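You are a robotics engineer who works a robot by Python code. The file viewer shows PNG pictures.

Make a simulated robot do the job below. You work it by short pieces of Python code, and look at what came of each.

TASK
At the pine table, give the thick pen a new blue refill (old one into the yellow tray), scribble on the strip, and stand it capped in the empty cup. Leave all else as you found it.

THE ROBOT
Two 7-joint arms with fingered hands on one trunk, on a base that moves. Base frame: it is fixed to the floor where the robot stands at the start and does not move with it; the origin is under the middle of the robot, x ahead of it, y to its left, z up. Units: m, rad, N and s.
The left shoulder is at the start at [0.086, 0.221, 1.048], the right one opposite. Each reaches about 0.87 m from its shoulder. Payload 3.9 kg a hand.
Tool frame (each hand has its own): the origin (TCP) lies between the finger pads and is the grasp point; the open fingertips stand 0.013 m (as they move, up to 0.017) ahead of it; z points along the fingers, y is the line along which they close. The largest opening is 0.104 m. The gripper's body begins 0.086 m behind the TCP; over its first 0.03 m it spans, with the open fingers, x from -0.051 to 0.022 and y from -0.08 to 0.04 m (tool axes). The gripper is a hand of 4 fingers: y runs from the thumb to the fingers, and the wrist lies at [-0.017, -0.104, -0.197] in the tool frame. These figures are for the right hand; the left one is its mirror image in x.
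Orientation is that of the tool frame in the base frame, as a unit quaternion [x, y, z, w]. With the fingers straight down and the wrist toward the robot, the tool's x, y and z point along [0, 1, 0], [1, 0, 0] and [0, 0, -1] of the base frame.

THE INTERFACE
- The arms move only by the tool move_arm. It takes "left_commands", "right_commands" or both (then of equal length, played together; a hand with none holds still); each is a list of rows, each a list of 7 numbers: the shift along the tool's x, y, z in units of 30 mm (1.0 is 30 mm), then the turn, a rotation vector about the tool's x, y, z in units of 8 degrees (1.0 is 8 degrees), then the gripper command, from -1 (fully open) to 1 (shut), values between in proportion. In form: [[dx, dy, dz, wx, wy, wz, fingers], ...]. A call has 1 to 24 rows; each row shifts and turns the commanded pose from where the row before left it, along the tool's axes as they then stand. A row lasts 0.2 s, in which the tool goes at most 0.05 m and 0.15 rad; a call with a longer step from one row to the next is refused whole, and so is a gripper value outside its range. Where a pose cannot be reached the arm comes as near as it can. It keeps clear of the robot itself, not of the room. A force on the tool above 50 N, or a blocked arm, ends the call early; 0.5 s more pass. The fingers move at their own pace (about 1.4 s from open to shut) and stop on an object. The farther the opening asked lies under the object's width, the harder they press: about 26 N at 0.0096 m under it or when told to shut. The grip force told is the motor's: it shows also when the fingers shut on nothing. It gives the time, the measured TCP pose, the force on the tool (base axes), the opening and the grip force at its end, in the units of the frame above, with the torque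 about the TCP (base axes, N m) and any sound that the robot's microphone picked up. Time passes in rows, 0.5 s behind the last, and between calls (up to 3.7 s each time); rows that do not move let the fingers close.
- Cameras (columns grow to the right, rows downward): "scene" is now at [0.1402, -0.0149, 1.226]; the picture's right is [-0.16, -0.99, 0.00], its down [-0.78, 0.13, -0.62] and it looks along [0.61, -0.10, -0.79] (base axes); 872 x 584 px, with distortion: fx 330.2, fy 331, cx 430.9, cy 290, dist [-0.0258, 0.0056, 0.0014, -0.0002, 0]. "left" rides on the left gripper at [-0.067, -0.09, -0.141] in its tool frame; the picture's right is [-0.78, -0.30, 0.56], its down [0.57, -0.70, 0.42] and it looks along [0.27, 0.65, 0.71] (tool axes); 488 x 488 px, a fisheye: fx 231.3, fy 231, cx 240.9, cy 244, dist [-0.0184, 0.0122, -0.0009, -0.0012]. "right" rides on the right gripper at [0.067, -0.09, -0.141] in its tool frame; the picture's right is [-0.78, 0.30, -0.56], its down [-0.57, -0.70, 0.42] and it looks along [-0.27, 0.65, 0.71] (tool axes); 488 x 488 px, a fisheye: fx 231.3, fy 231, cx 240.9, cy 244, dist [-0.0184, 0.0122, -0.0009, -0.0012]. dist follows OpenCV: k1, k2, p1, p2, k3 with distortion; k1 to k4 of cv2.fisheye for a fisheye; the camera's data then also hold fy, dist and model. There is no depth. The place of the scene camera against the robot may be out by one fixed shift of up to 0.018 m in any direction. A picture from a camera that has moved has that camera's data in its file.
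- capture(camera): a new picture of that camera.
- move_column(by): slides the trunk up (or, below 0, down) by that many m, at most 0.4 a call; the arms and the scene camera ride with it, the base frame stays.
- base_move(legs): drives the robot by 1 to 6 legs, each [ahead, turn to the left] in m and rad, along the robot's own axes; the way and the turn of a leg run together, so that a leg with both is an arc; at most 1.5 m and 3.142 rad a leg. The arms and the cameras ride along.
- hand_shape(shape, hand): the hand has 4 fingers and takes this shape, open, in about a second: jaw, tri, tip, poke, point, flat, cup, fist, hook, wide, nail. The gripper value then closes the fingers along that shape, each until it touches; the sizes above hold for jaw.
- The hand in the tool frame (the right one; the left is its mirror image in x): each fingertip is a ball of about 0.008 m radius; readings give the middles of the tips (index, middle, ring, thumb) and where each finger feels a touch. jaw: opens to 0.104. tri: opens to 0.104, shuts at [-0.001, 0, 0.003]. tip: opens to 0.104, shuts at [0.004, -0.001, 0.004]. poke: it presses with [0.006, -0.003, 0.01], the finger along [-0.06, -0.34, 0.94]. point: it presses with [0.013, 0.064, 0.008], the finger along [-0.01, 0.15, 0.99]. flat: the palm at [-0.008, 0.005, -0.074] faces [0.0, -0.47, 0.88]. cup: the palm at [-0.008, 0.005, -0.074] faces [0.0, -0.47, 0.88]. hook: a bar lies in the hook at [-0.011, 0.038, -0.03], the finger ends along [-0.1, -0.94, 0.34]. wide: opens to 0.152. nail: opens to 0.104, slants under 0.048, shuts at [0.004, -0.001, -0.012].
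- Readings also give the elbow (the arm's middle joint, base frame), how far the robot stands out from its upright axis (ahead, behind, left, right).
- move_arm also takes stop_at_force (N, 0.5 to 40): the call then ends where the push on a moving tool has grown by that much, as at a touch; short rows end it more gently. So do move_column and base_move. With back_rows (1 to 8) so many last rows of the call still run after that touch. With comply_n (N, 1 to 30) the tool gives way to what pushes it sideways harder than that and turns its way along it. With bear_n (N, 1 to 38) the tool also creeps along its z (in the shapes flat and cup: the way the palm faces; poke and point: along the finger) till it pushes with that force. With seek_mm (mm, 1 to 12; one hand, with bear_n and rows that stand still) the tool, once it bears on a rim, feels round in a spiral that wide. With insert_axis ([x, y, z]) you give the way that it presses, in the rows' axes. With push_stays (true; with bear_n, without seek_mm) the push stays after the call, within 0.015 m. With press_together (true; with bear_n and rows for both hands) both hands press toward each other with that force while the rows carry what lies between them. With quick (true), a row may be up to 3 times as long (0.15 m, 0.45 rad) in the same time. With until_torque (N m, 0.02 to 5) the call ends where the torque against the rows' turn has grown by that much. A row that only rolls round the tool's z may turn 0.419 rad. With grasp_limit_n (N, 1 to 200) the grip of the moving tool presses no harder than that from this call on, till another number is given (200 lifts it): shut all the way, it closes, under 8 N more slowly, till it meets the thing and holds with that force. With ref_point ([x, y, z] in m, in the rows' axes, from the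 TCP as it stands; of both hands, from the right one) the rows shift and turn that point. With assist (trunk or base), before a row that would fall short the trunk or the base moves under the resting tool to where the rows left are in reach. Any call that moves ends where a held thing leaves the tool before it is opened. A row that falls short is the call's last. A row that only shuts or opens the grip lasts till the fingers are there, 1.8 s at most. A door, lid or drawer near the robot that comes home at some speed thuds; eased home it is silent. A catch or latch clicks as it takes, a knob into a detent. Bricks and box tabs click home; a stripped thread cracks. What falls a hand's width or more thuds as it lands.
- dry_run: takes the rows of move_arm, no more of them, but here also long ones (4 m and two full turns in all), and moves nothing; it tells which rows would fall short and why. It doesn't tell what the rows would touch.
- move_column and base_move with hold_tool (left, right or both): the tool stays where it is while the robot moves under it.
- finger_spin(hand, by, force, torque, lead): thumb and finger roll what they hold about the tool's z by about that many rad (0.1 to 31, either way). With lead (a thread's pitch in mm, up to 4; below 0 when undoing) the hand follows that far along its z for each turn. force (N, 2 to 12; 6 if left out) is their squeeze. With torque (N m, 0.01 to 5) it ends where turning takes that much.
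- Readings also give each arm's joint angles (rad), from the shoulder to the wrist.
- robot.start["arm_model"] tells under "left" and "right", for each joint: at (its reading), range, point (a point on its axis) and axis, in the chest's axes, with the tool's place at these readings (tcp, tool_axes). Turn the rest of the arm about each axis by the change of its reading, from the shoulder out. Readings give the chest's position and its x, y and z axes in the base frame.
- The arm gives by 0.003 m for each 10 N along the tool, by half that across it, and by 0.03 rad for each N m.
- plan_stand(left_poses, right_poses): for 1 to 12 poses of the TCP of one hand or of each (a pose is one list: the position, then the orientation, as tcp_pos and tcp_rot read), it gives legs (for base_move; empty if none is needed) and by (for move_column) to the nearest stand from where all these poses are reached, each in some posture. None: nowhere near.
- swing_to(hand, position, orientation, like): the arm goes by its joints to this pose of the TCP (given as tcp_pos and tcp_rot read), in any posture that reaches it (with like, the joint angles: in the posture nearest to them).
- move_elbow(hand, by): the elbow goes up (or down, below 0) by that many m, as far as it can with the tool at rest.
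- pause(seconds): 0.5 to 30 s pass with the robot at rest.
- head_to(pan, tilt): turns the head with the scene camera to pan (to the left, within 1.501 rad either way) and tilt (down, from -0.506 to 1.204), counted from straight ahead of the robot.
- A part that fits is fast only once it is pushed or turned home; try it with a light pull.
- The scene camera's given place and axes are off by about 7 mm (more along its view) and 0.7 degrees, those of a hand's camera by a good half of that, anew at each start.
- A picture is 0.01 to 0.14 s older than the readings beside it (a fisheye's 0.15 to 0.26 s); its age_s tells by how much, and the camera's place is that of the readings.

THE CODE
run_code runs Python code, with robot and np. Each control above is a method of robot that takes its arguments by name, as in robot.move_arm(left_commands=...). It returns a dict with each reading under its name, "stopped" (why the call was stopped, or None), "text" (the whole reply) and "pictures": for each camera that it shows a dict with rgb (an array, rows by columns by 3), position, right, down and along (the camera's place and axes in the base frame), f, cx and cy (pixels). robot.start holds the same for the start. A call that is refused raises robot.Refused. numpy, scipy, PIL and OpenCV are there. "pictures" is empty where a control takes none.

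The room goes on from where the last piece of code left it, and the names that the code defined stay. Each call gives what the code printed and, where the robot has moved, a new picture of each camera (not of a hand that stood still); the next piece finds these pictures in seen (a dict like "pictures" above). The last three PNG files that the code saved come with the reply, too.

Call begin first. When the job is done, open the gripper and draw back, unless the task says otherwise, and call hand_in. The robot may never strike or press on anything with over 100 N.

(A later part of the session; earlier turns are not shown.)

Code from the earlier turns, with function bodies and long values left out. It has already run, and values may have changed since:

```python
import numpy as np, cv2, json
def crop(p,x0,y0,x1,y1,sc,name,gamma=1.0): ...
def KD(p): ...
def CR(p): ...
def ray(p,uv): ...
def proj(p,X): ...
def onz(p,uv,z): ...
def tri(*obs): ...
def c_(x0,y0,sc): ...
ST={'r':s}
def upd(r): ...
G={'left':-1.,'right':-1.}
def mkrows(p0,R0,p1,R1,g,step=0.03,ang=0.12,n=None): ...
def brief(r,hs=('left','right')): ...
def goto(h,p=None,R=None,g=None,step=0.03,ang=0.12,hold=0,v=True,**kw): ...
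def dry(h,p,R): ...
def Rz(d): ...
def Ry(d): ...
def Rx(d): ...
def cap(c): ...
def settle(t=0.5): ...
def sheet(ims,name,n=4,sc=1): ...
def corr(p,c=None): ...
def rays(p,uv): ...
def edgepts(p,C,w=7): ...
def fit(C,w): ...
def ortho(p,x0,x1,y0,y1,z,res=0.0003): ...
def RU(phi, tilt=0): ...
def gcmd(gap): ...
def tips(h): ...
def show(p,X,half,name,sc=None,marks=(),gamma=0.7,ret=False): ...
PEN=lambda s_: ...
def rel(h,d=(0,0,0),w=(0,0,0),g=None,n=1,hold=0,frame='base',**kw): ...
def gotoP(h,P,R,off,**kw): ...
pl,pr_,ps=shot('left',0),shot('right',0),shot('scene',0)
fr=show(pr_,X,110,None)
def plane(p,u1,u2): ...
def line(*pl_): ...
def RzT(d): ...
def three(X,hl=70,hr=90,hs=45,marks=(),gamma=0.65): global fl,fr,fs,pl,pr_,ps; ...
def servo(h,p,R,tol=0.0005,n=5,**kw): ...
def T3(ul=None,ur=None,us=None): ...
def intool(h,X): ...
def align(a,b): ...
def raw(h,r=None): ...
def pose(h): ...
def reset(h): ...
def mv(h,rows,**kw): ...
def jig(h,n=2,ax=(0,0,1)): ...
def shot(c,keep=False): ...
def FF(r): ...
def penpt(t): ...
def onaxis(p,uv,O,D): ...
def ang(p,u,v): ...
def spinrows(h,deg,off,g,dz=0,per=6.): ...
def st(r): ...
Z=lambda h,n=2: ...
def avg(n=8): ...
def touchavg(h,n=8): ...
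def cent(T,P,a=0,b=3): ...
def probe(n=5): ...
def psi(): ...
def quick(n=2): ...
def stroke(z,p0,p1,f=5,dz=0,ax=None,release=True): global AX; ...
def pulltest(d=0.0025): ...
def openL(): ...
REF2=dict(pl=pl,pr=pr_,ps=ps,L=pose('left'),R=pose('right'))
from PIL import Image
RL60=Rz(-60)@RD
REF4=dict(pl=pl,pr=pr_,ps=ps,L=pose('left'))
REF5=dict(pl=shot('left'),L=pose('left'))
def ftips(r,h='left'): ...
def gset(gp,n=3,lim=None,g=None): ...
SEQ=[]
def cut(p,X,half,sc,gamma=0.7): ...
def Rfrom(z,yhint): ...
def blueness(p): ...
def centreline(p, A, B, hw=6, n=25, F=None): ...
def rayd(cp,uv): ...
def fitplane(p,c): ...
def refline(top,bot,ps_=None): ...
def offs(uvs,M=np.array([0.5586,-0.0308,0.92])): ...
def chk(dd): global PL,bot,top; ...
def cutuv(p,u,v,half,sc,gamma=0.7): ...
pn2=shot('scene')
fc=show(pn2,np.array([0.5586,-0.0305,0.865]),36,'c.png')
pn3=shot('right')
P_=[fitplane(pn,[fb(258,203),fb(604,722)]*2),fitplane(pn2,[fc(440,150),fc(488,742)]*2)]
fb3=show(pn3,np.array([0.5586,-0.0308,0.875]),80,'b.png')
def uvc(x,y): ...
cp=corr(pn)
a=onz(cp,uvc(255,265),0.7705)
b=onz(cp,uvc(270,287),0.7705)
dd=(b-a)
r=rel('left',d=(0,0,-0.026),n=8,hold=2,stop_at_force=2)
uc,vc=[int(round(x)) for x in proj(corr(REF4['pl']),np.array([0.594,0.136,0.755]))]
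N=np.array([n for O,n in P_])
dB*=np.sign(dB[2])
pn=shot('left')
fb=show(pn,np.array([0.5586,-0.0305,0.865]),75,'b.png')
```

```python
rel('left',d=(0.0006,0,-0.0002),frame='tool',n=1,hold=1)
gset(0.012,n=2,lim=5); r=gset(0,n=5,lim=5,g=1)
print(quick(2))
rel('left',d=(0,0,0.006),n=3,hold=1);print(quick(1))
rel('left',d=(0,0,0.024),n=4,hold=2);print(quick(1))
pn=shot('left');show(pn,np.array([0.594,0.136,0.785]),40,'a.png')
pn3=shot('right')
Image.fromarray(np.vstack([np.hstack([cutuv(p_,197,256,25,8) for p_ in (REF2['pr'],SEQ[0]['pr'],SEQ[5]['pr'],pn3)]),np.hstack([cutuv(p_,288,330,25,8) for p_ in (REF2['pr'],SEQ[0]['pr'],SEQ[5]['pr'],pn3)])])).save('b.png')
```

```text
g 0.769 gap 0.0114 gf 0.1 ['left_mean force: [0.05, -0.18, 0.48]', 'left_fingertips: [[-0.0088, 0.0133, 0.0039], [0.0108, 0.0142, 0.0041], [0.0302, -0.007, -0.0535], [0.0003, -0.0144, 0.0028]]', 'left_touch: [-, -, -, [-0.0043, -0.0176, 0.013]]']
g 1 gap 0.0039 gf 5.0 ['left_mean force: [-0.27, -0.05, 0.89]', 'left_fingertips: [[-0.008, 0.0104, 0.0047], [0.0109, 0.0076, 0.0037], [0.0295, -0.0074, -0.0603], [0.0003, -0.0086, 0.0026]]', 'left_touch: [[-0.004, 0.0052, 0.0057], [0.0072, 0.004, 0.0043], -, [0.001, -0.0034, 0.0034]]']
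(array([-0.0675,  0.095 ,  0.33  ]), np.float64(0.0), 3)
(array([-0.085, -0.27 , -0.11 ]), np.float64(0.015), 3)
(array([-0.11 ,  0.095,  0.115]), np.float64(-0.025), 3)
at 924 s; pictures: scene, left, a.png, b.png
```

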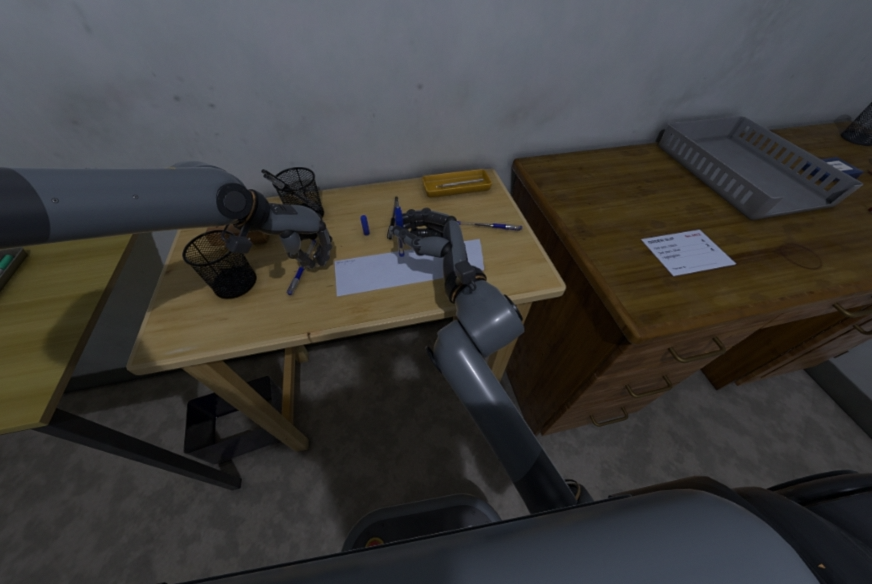

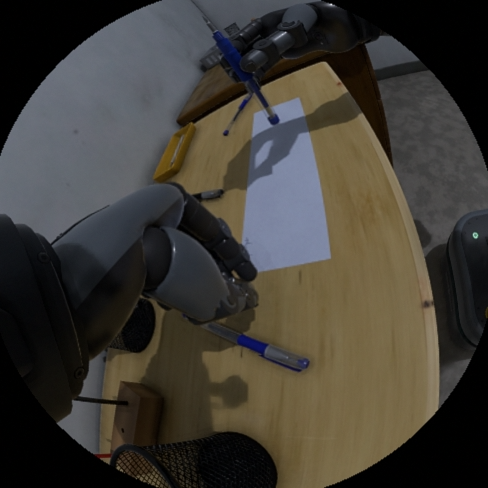

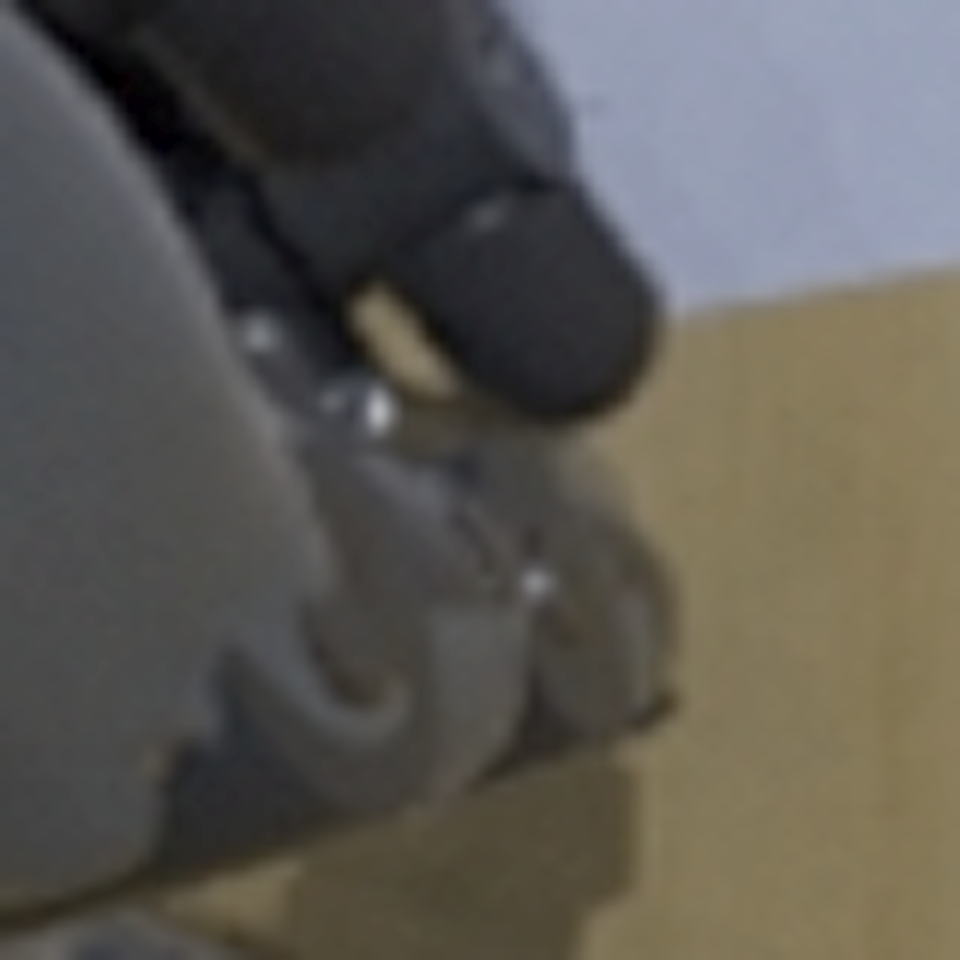

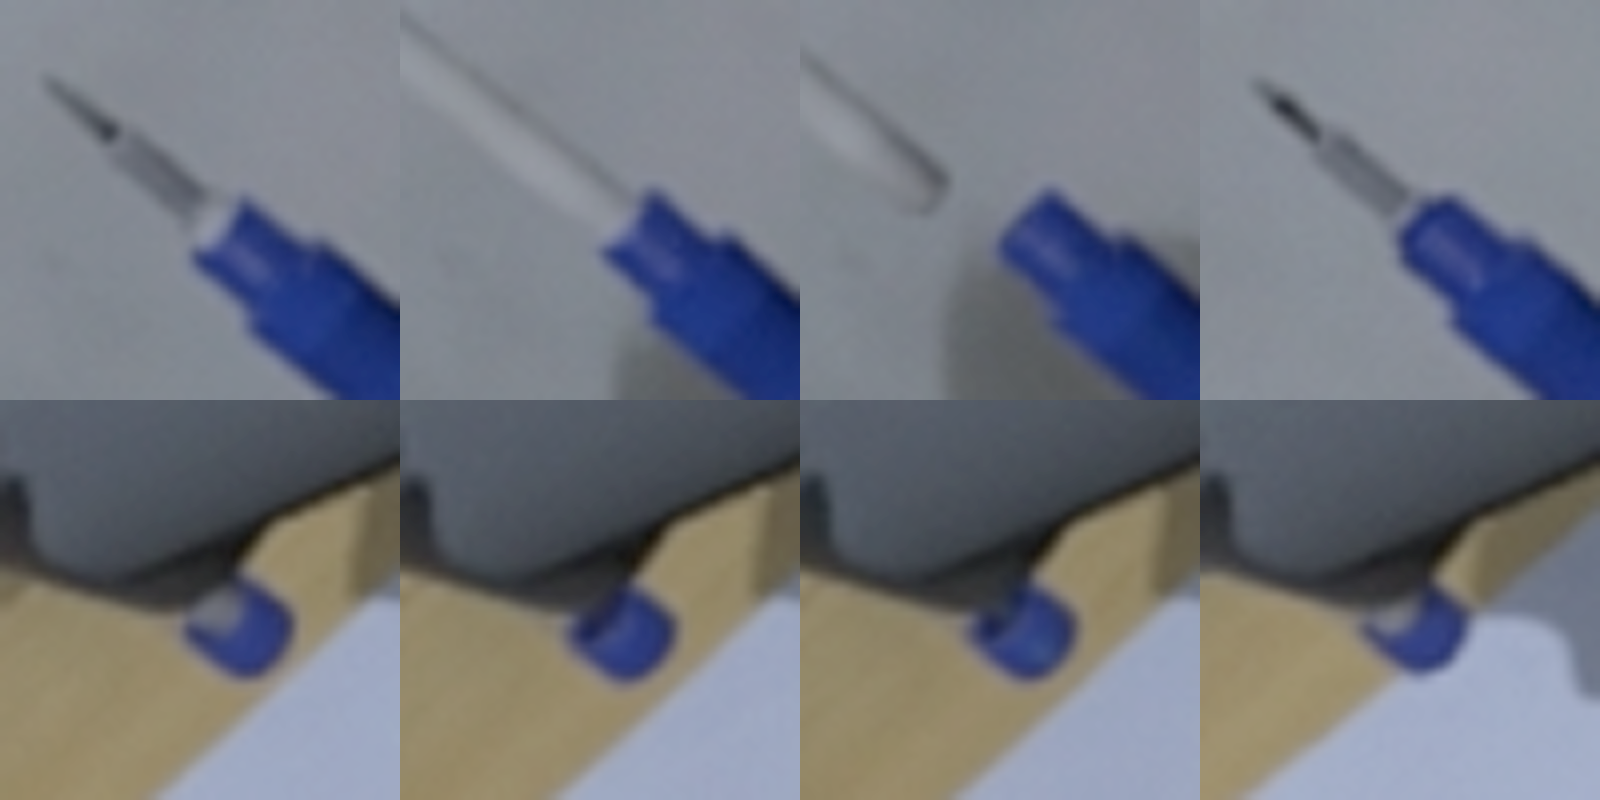

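```python
pR,RRc=pose('right')
penD=RRc.T@dB
M0=np.array([0.5578,-0.0310,0.9195]);mouthT=RRc.T@(M0-pR)
RR2=align(dB,np.array([0,0,1.]))@RRc
gotoP('right',M0,RR2,mouthT,step=0.003,ang=0.02,hold=2,v=False)
jig('right',2)
pnl=shot('left');pns=shot('scene');pnr=shot('right')
fa2=show(pnl,np.array([0.5586,-0.0305,0.865]),75,'d.png');
goto('left',np.array([0.593,0.136,0.975]),RL60,step=0.02,v=False)
offC=np.array([0.002,0.0012,0.0])
gotoP('left',np.array([0.5600,-0.0290,0.966]),RL60,offC,step=0.02,hold=2,v=False)
jig('left',2)
three(np.array([0.558,-0.031,0.95]),hl=35,hr=50,hs=25)
fa2=show(pnl,np.array([0.5586,-0.0305,0.865]),75,'c.png')
```

```text
at 935 s; pictures: scene, left, a.png, b.png, c.png
```

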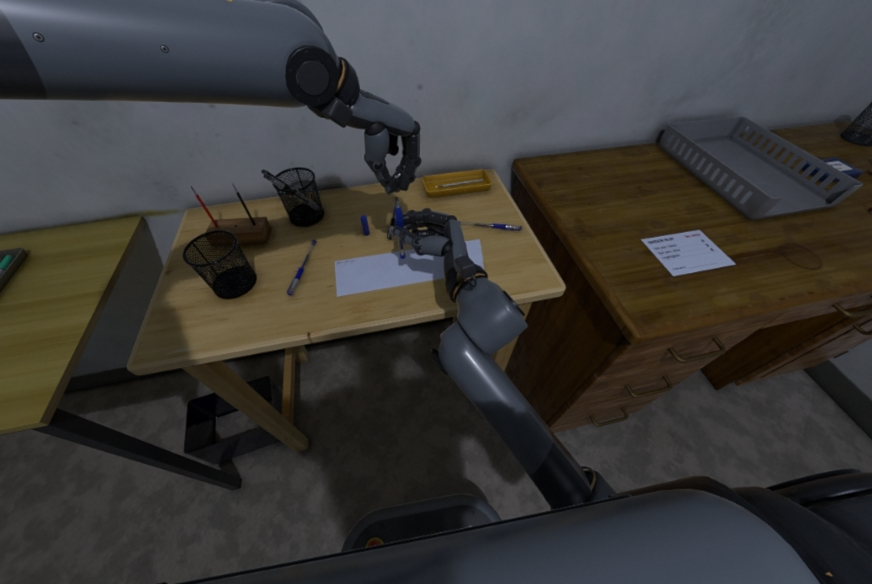

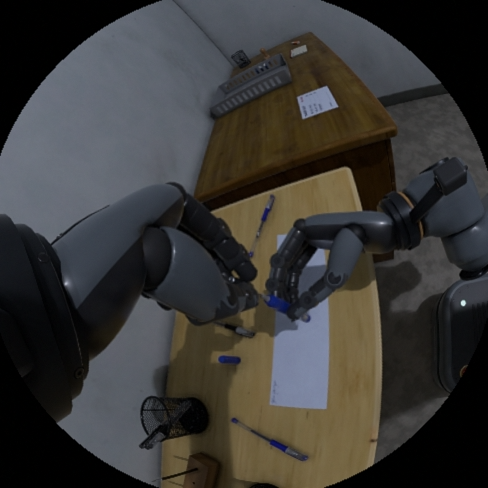

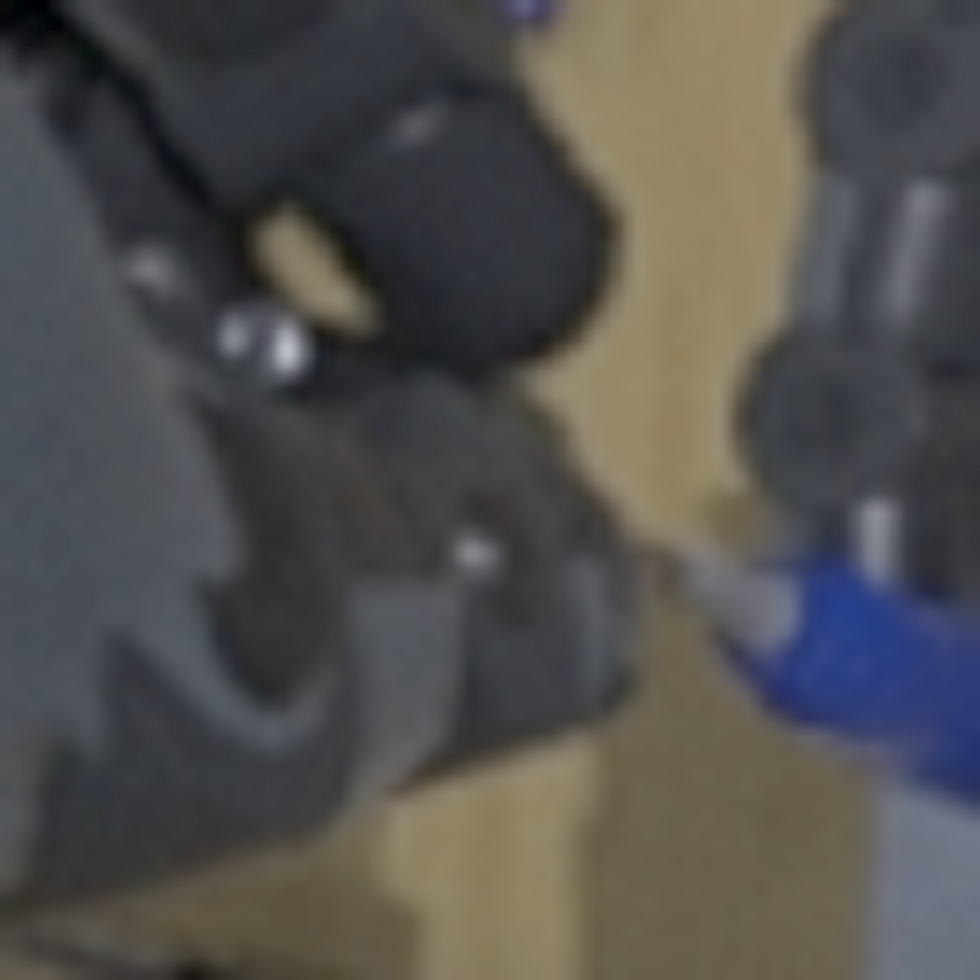

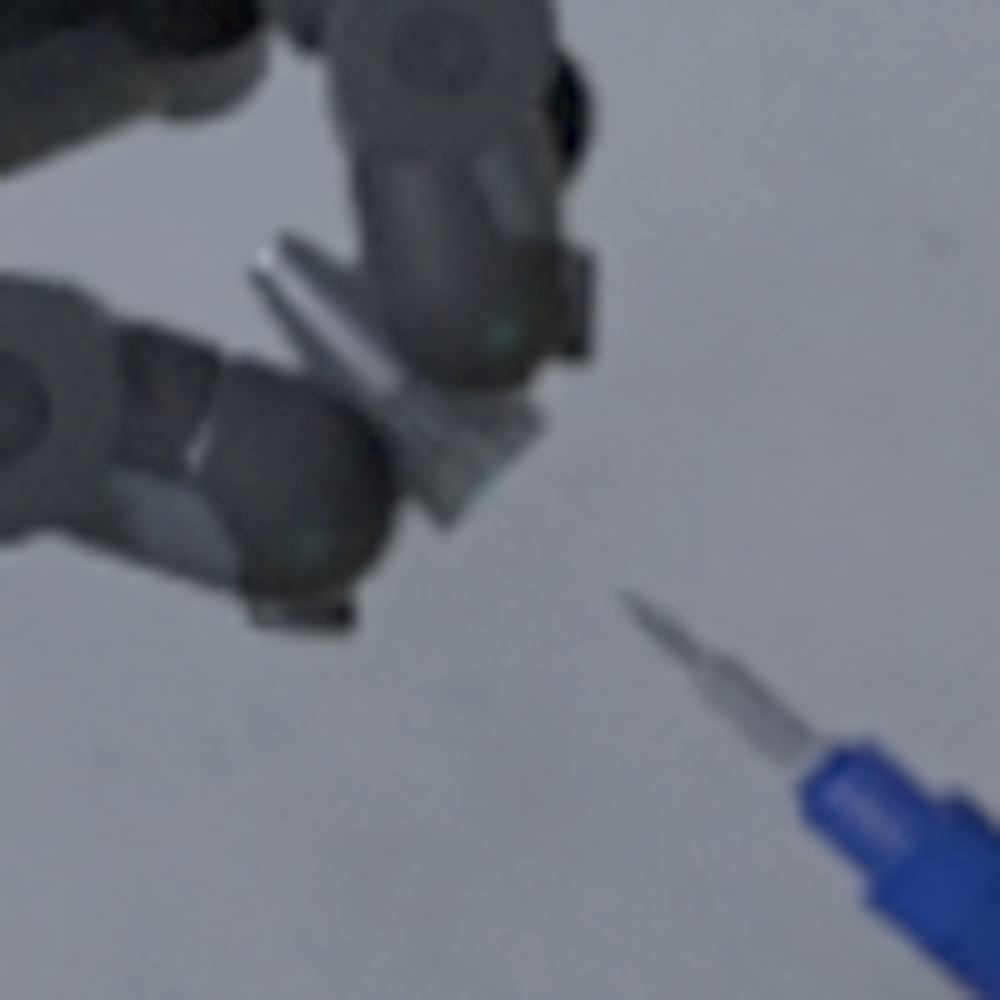

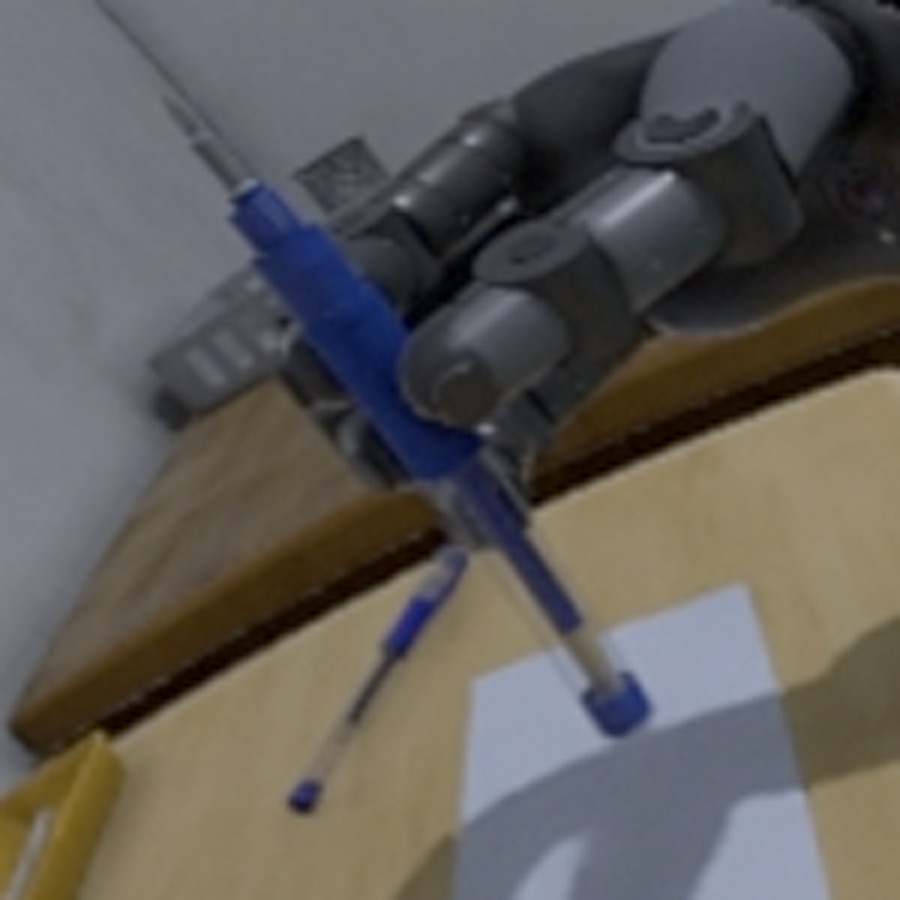

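```python
print('barrel left plane',fitplane(pnl,[fa2(255,205),fa2(617,705)]*2)[1])
ct=T3((262,345),(266,250));mo=T3((768,610),(826,764));nk=T3((700,578),(712,668))
print(ct,mo,nk)
cp=corr(pr_)
print('cone plane',fitplane(pr_,[fr(266,250),fr(495,475)]*2)[1],'pen plane',fitplane(pr_,[fr(620,592),fr(915,850)]*2)[1])
pL,RLc=pose('left');print(RLc.T@(ct[0]-pL))
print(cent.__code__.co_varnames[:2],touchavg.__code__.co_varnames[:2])
print(touchavg('left',4))
```

```text
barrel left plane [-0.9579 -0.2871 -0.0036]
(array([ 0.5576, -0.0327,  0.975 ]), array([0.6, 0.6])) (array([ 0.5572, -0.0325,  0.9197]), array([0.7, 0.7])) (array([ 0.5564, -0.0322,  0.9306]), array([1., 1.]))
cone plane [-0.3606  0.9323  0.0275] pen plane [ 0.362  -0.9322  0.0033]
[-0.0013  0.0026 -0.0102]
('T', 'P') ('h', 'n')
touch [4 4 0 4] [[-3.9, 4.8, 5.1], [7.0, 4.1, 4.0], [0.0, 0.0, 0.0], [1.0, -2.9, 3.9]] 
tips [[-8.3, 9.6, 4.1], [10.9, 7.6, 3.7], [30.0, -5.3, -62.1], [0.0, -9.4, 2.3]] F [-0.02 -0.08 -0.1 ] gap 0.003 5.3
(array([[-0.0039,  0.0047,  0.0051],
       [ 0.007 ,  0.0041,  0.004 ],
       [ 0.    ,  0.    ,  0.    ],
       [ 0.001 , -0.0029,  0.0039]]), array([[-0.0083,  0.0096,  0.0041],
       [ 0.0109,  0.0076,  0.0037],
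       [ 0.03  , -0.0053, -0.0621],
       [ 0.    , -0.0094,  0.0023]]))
at 937 s; pictures: scene
```

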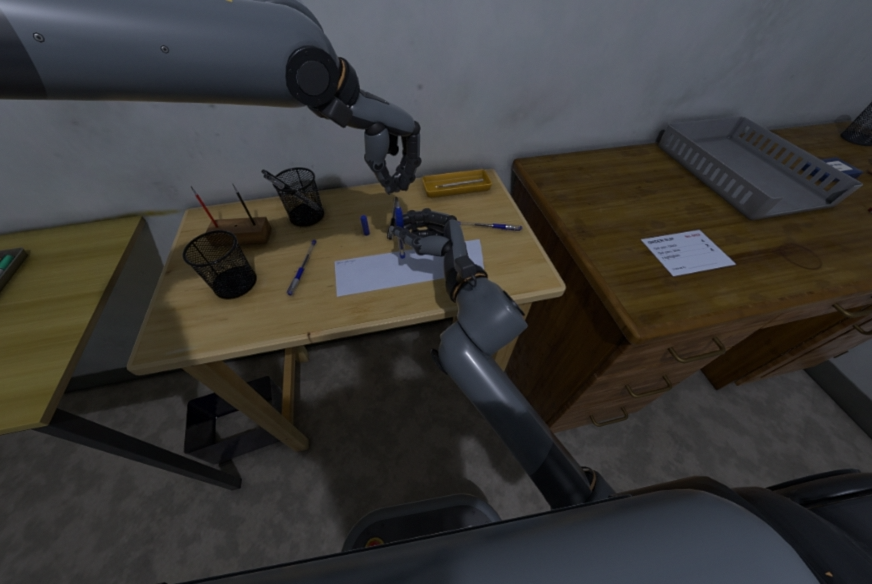

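```python
r=rel('left',d=(-0.0003,0.0003,-0.029),n=10,hold=2,stop_at_force=1.2);print(r['stopped'],quick(2),pose('left')[0])
three(np.array([0.5575,-0.0322,0.925]),hl=28,hr=30,hs=18)
```

```text
None (array([-0.07  , -0.0075, -0.0475]), np.float64(0.0125), 3) [ 0.5577 -0.0293  0.9356]
at 940 s; pictures: scene, left, a.png, b.png, c.png
```

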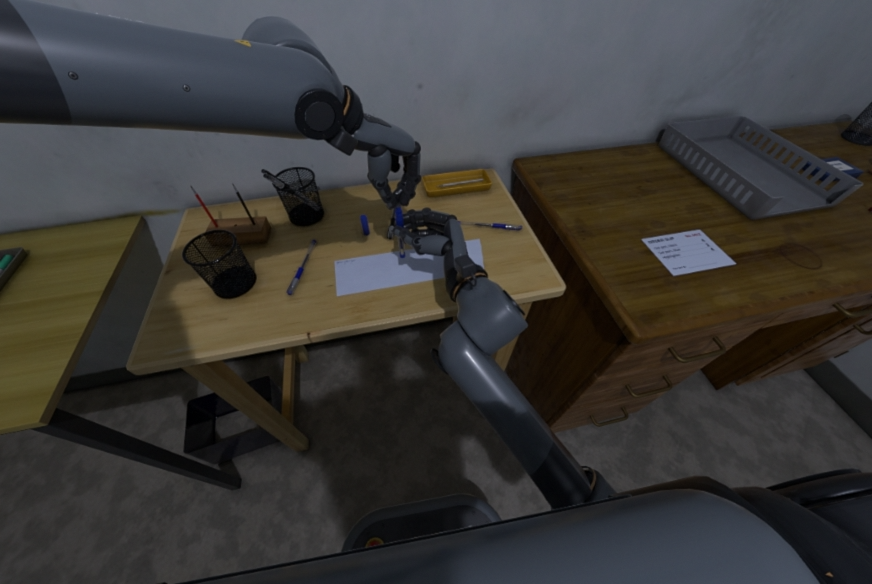

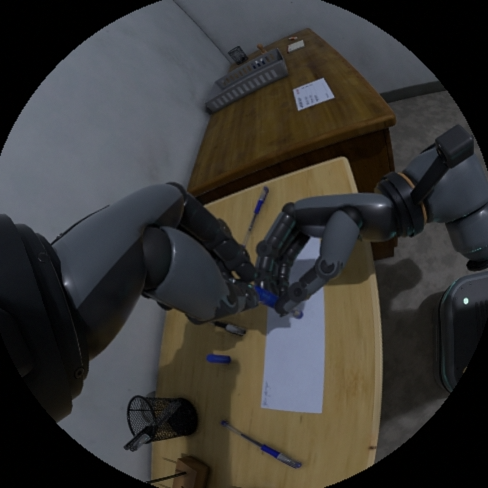

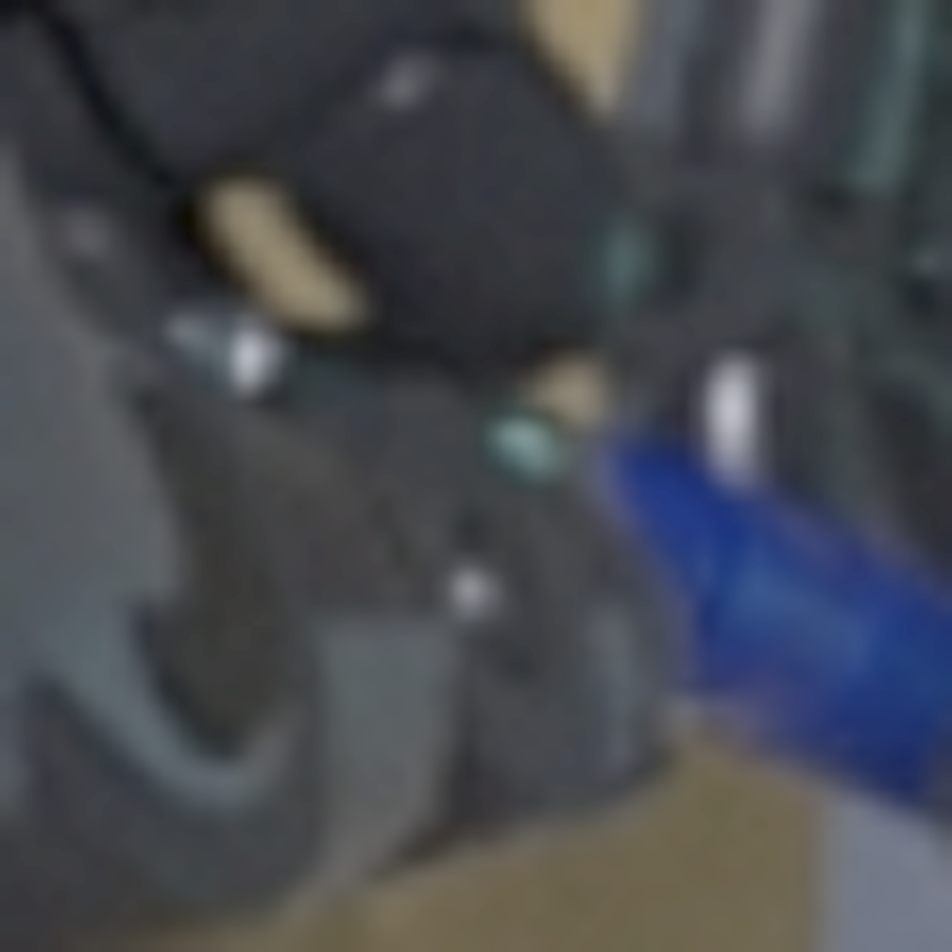

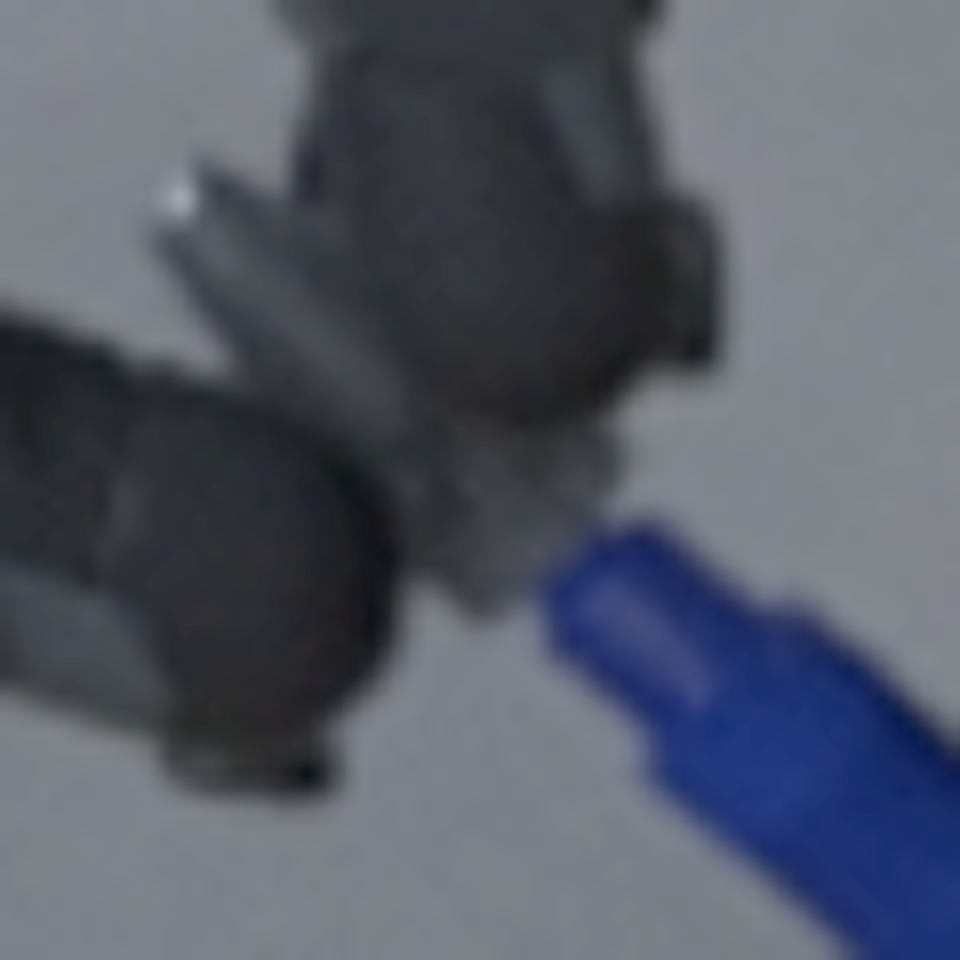

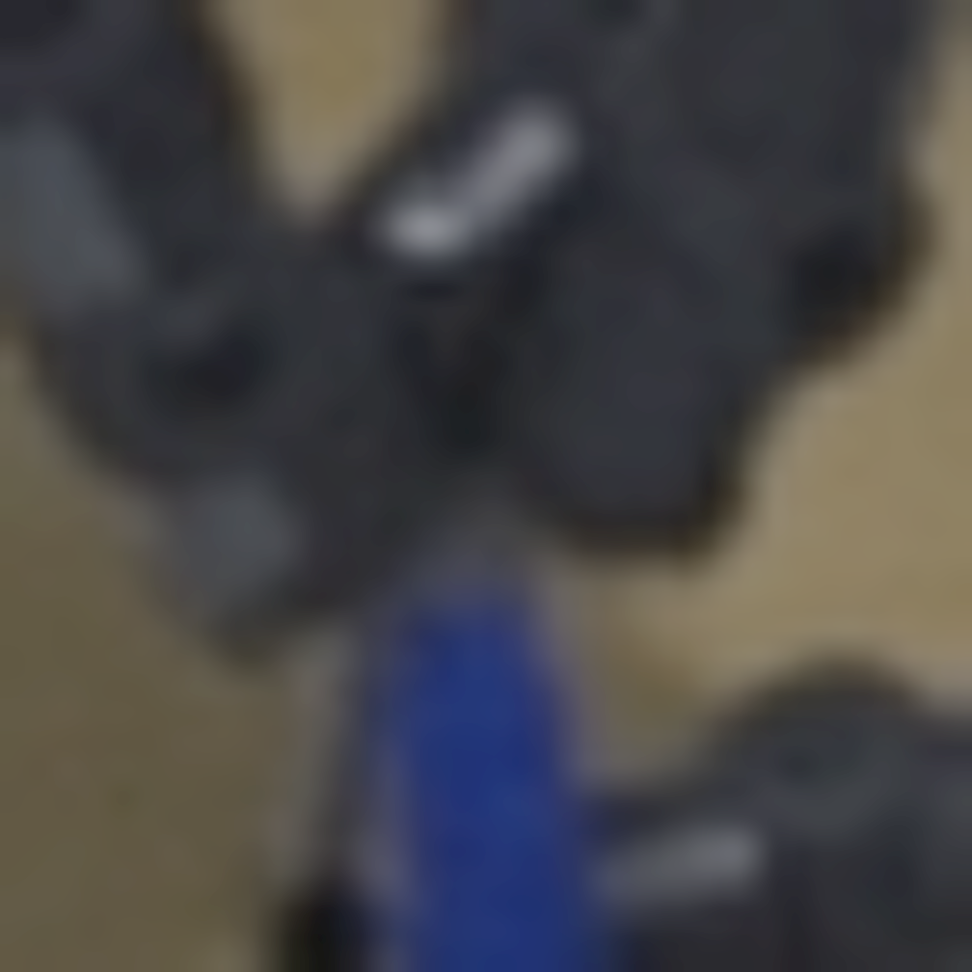

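```python
z0=pose('left')[0][2]
for k in range(14):
    rel('left',d=(0,0,-0.0007),n=1,hold=0)
    F,t,nt=quick(2);print(k,round(pose('left')[0][2],4),F.round(2),nt)
    if F[2]>0.7:break
three(np.array([0.5575,-0.0322,0.925]),hl=28,hr=30,hs=18)
```

```text
0 0.9349 [-0.35 -0.1  -0.01] 3
1 0.9342 [ 0.14 -0.08 -0.  ] 3
2 0.9336 [-0.24 -0.05  0.02] 3
3 0.933 [0.23 0.12 0.57] 3
4 0.9323 [0.1  0.11 1.47] 3
at 947 s; pictures: scene, a.png, b.png, c.png
```

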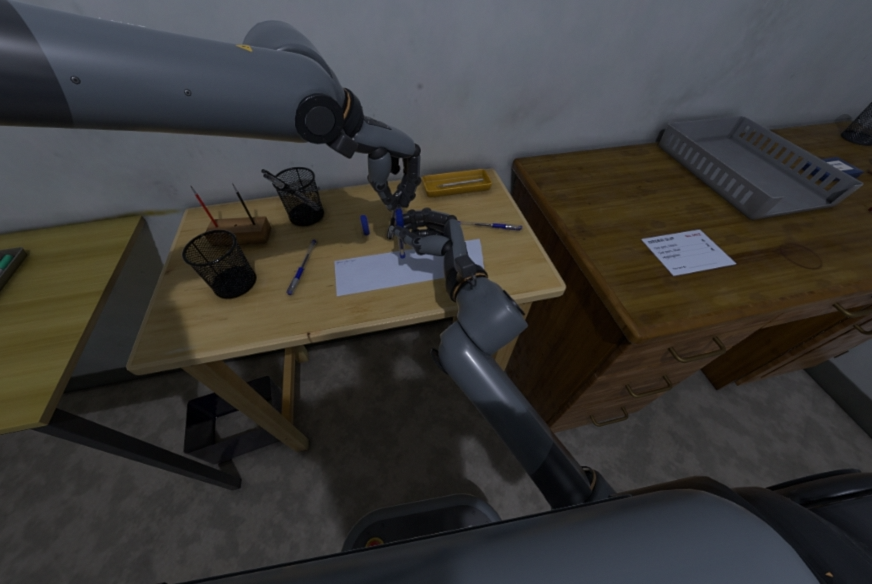

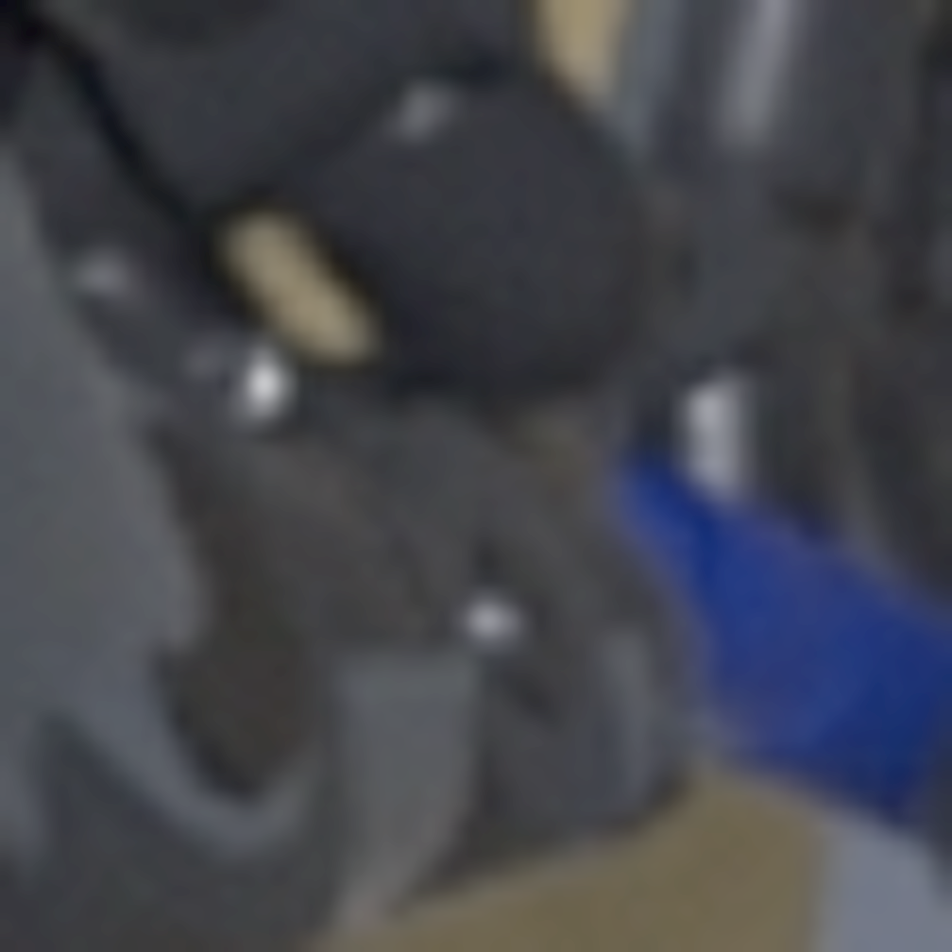

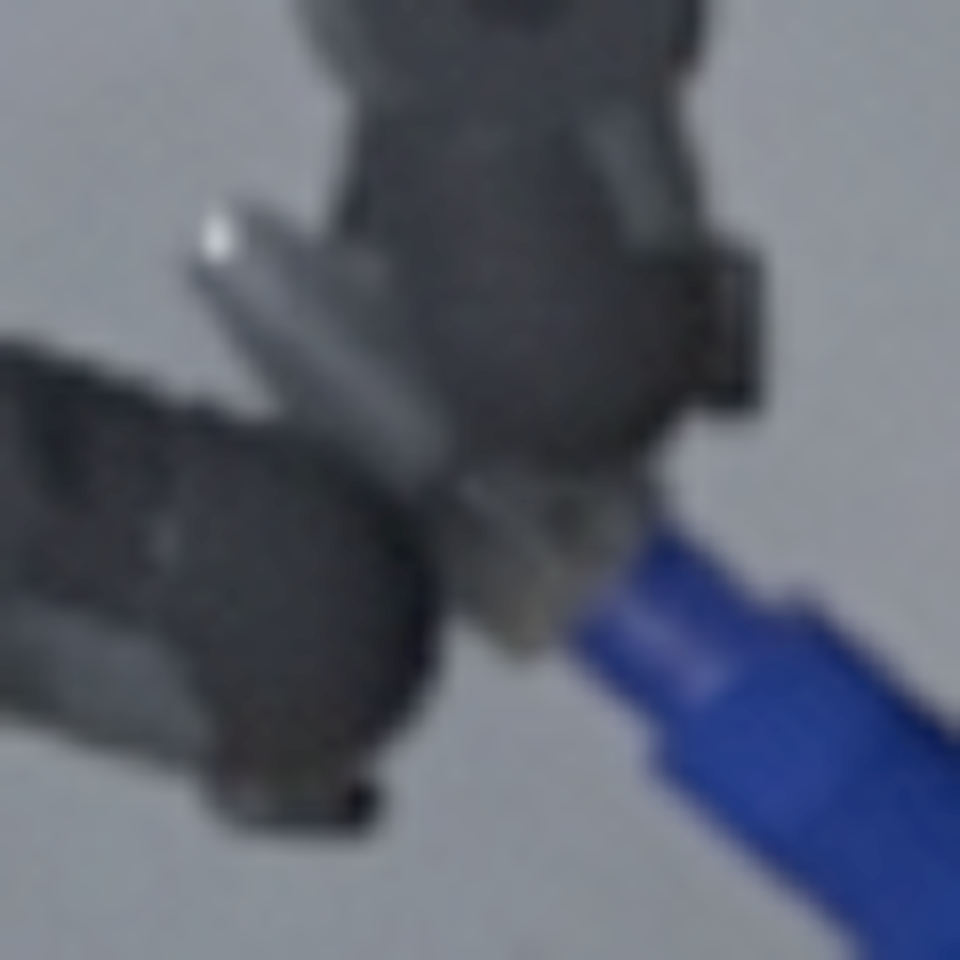

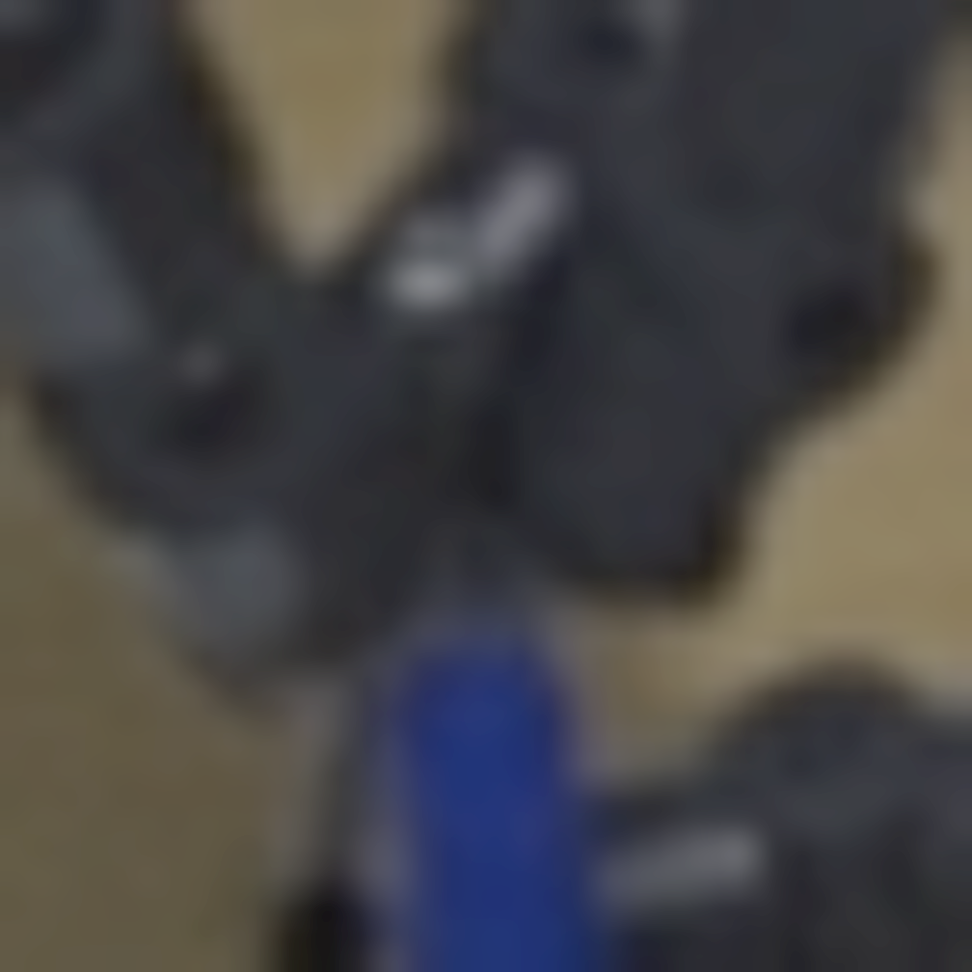

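```python
rel('left',d=(0,0,0.0015),n=1,hold=1)
rel('left',d=(-0.0005,-0.0006,0),n=1,hold=1)
def down(nmax,stepz=0.0007,lim=0.7):
    for k in range(nmax):
        rel('left',d=(0,0,-stepz),n=1,hold=0)
        F,t,nt=quick(2);print(k,pose('left')[0].round(4),F.round(2),nt)
        if F[2]>lim:break
down(12)
three(np.array([0.5575,-0.0322,0.925]),hl=28,hr=30,hs=18)
```

```text
0 [ 0.5576 -0.0301  0.9331] [-0.15  0.    0.11] 3
1 [ 0.5578 -0.0302  0.9324] [0.22 0.06 1.2 ] 3
at 951 s; pictures: scene, a.png, b.png, c.png
```

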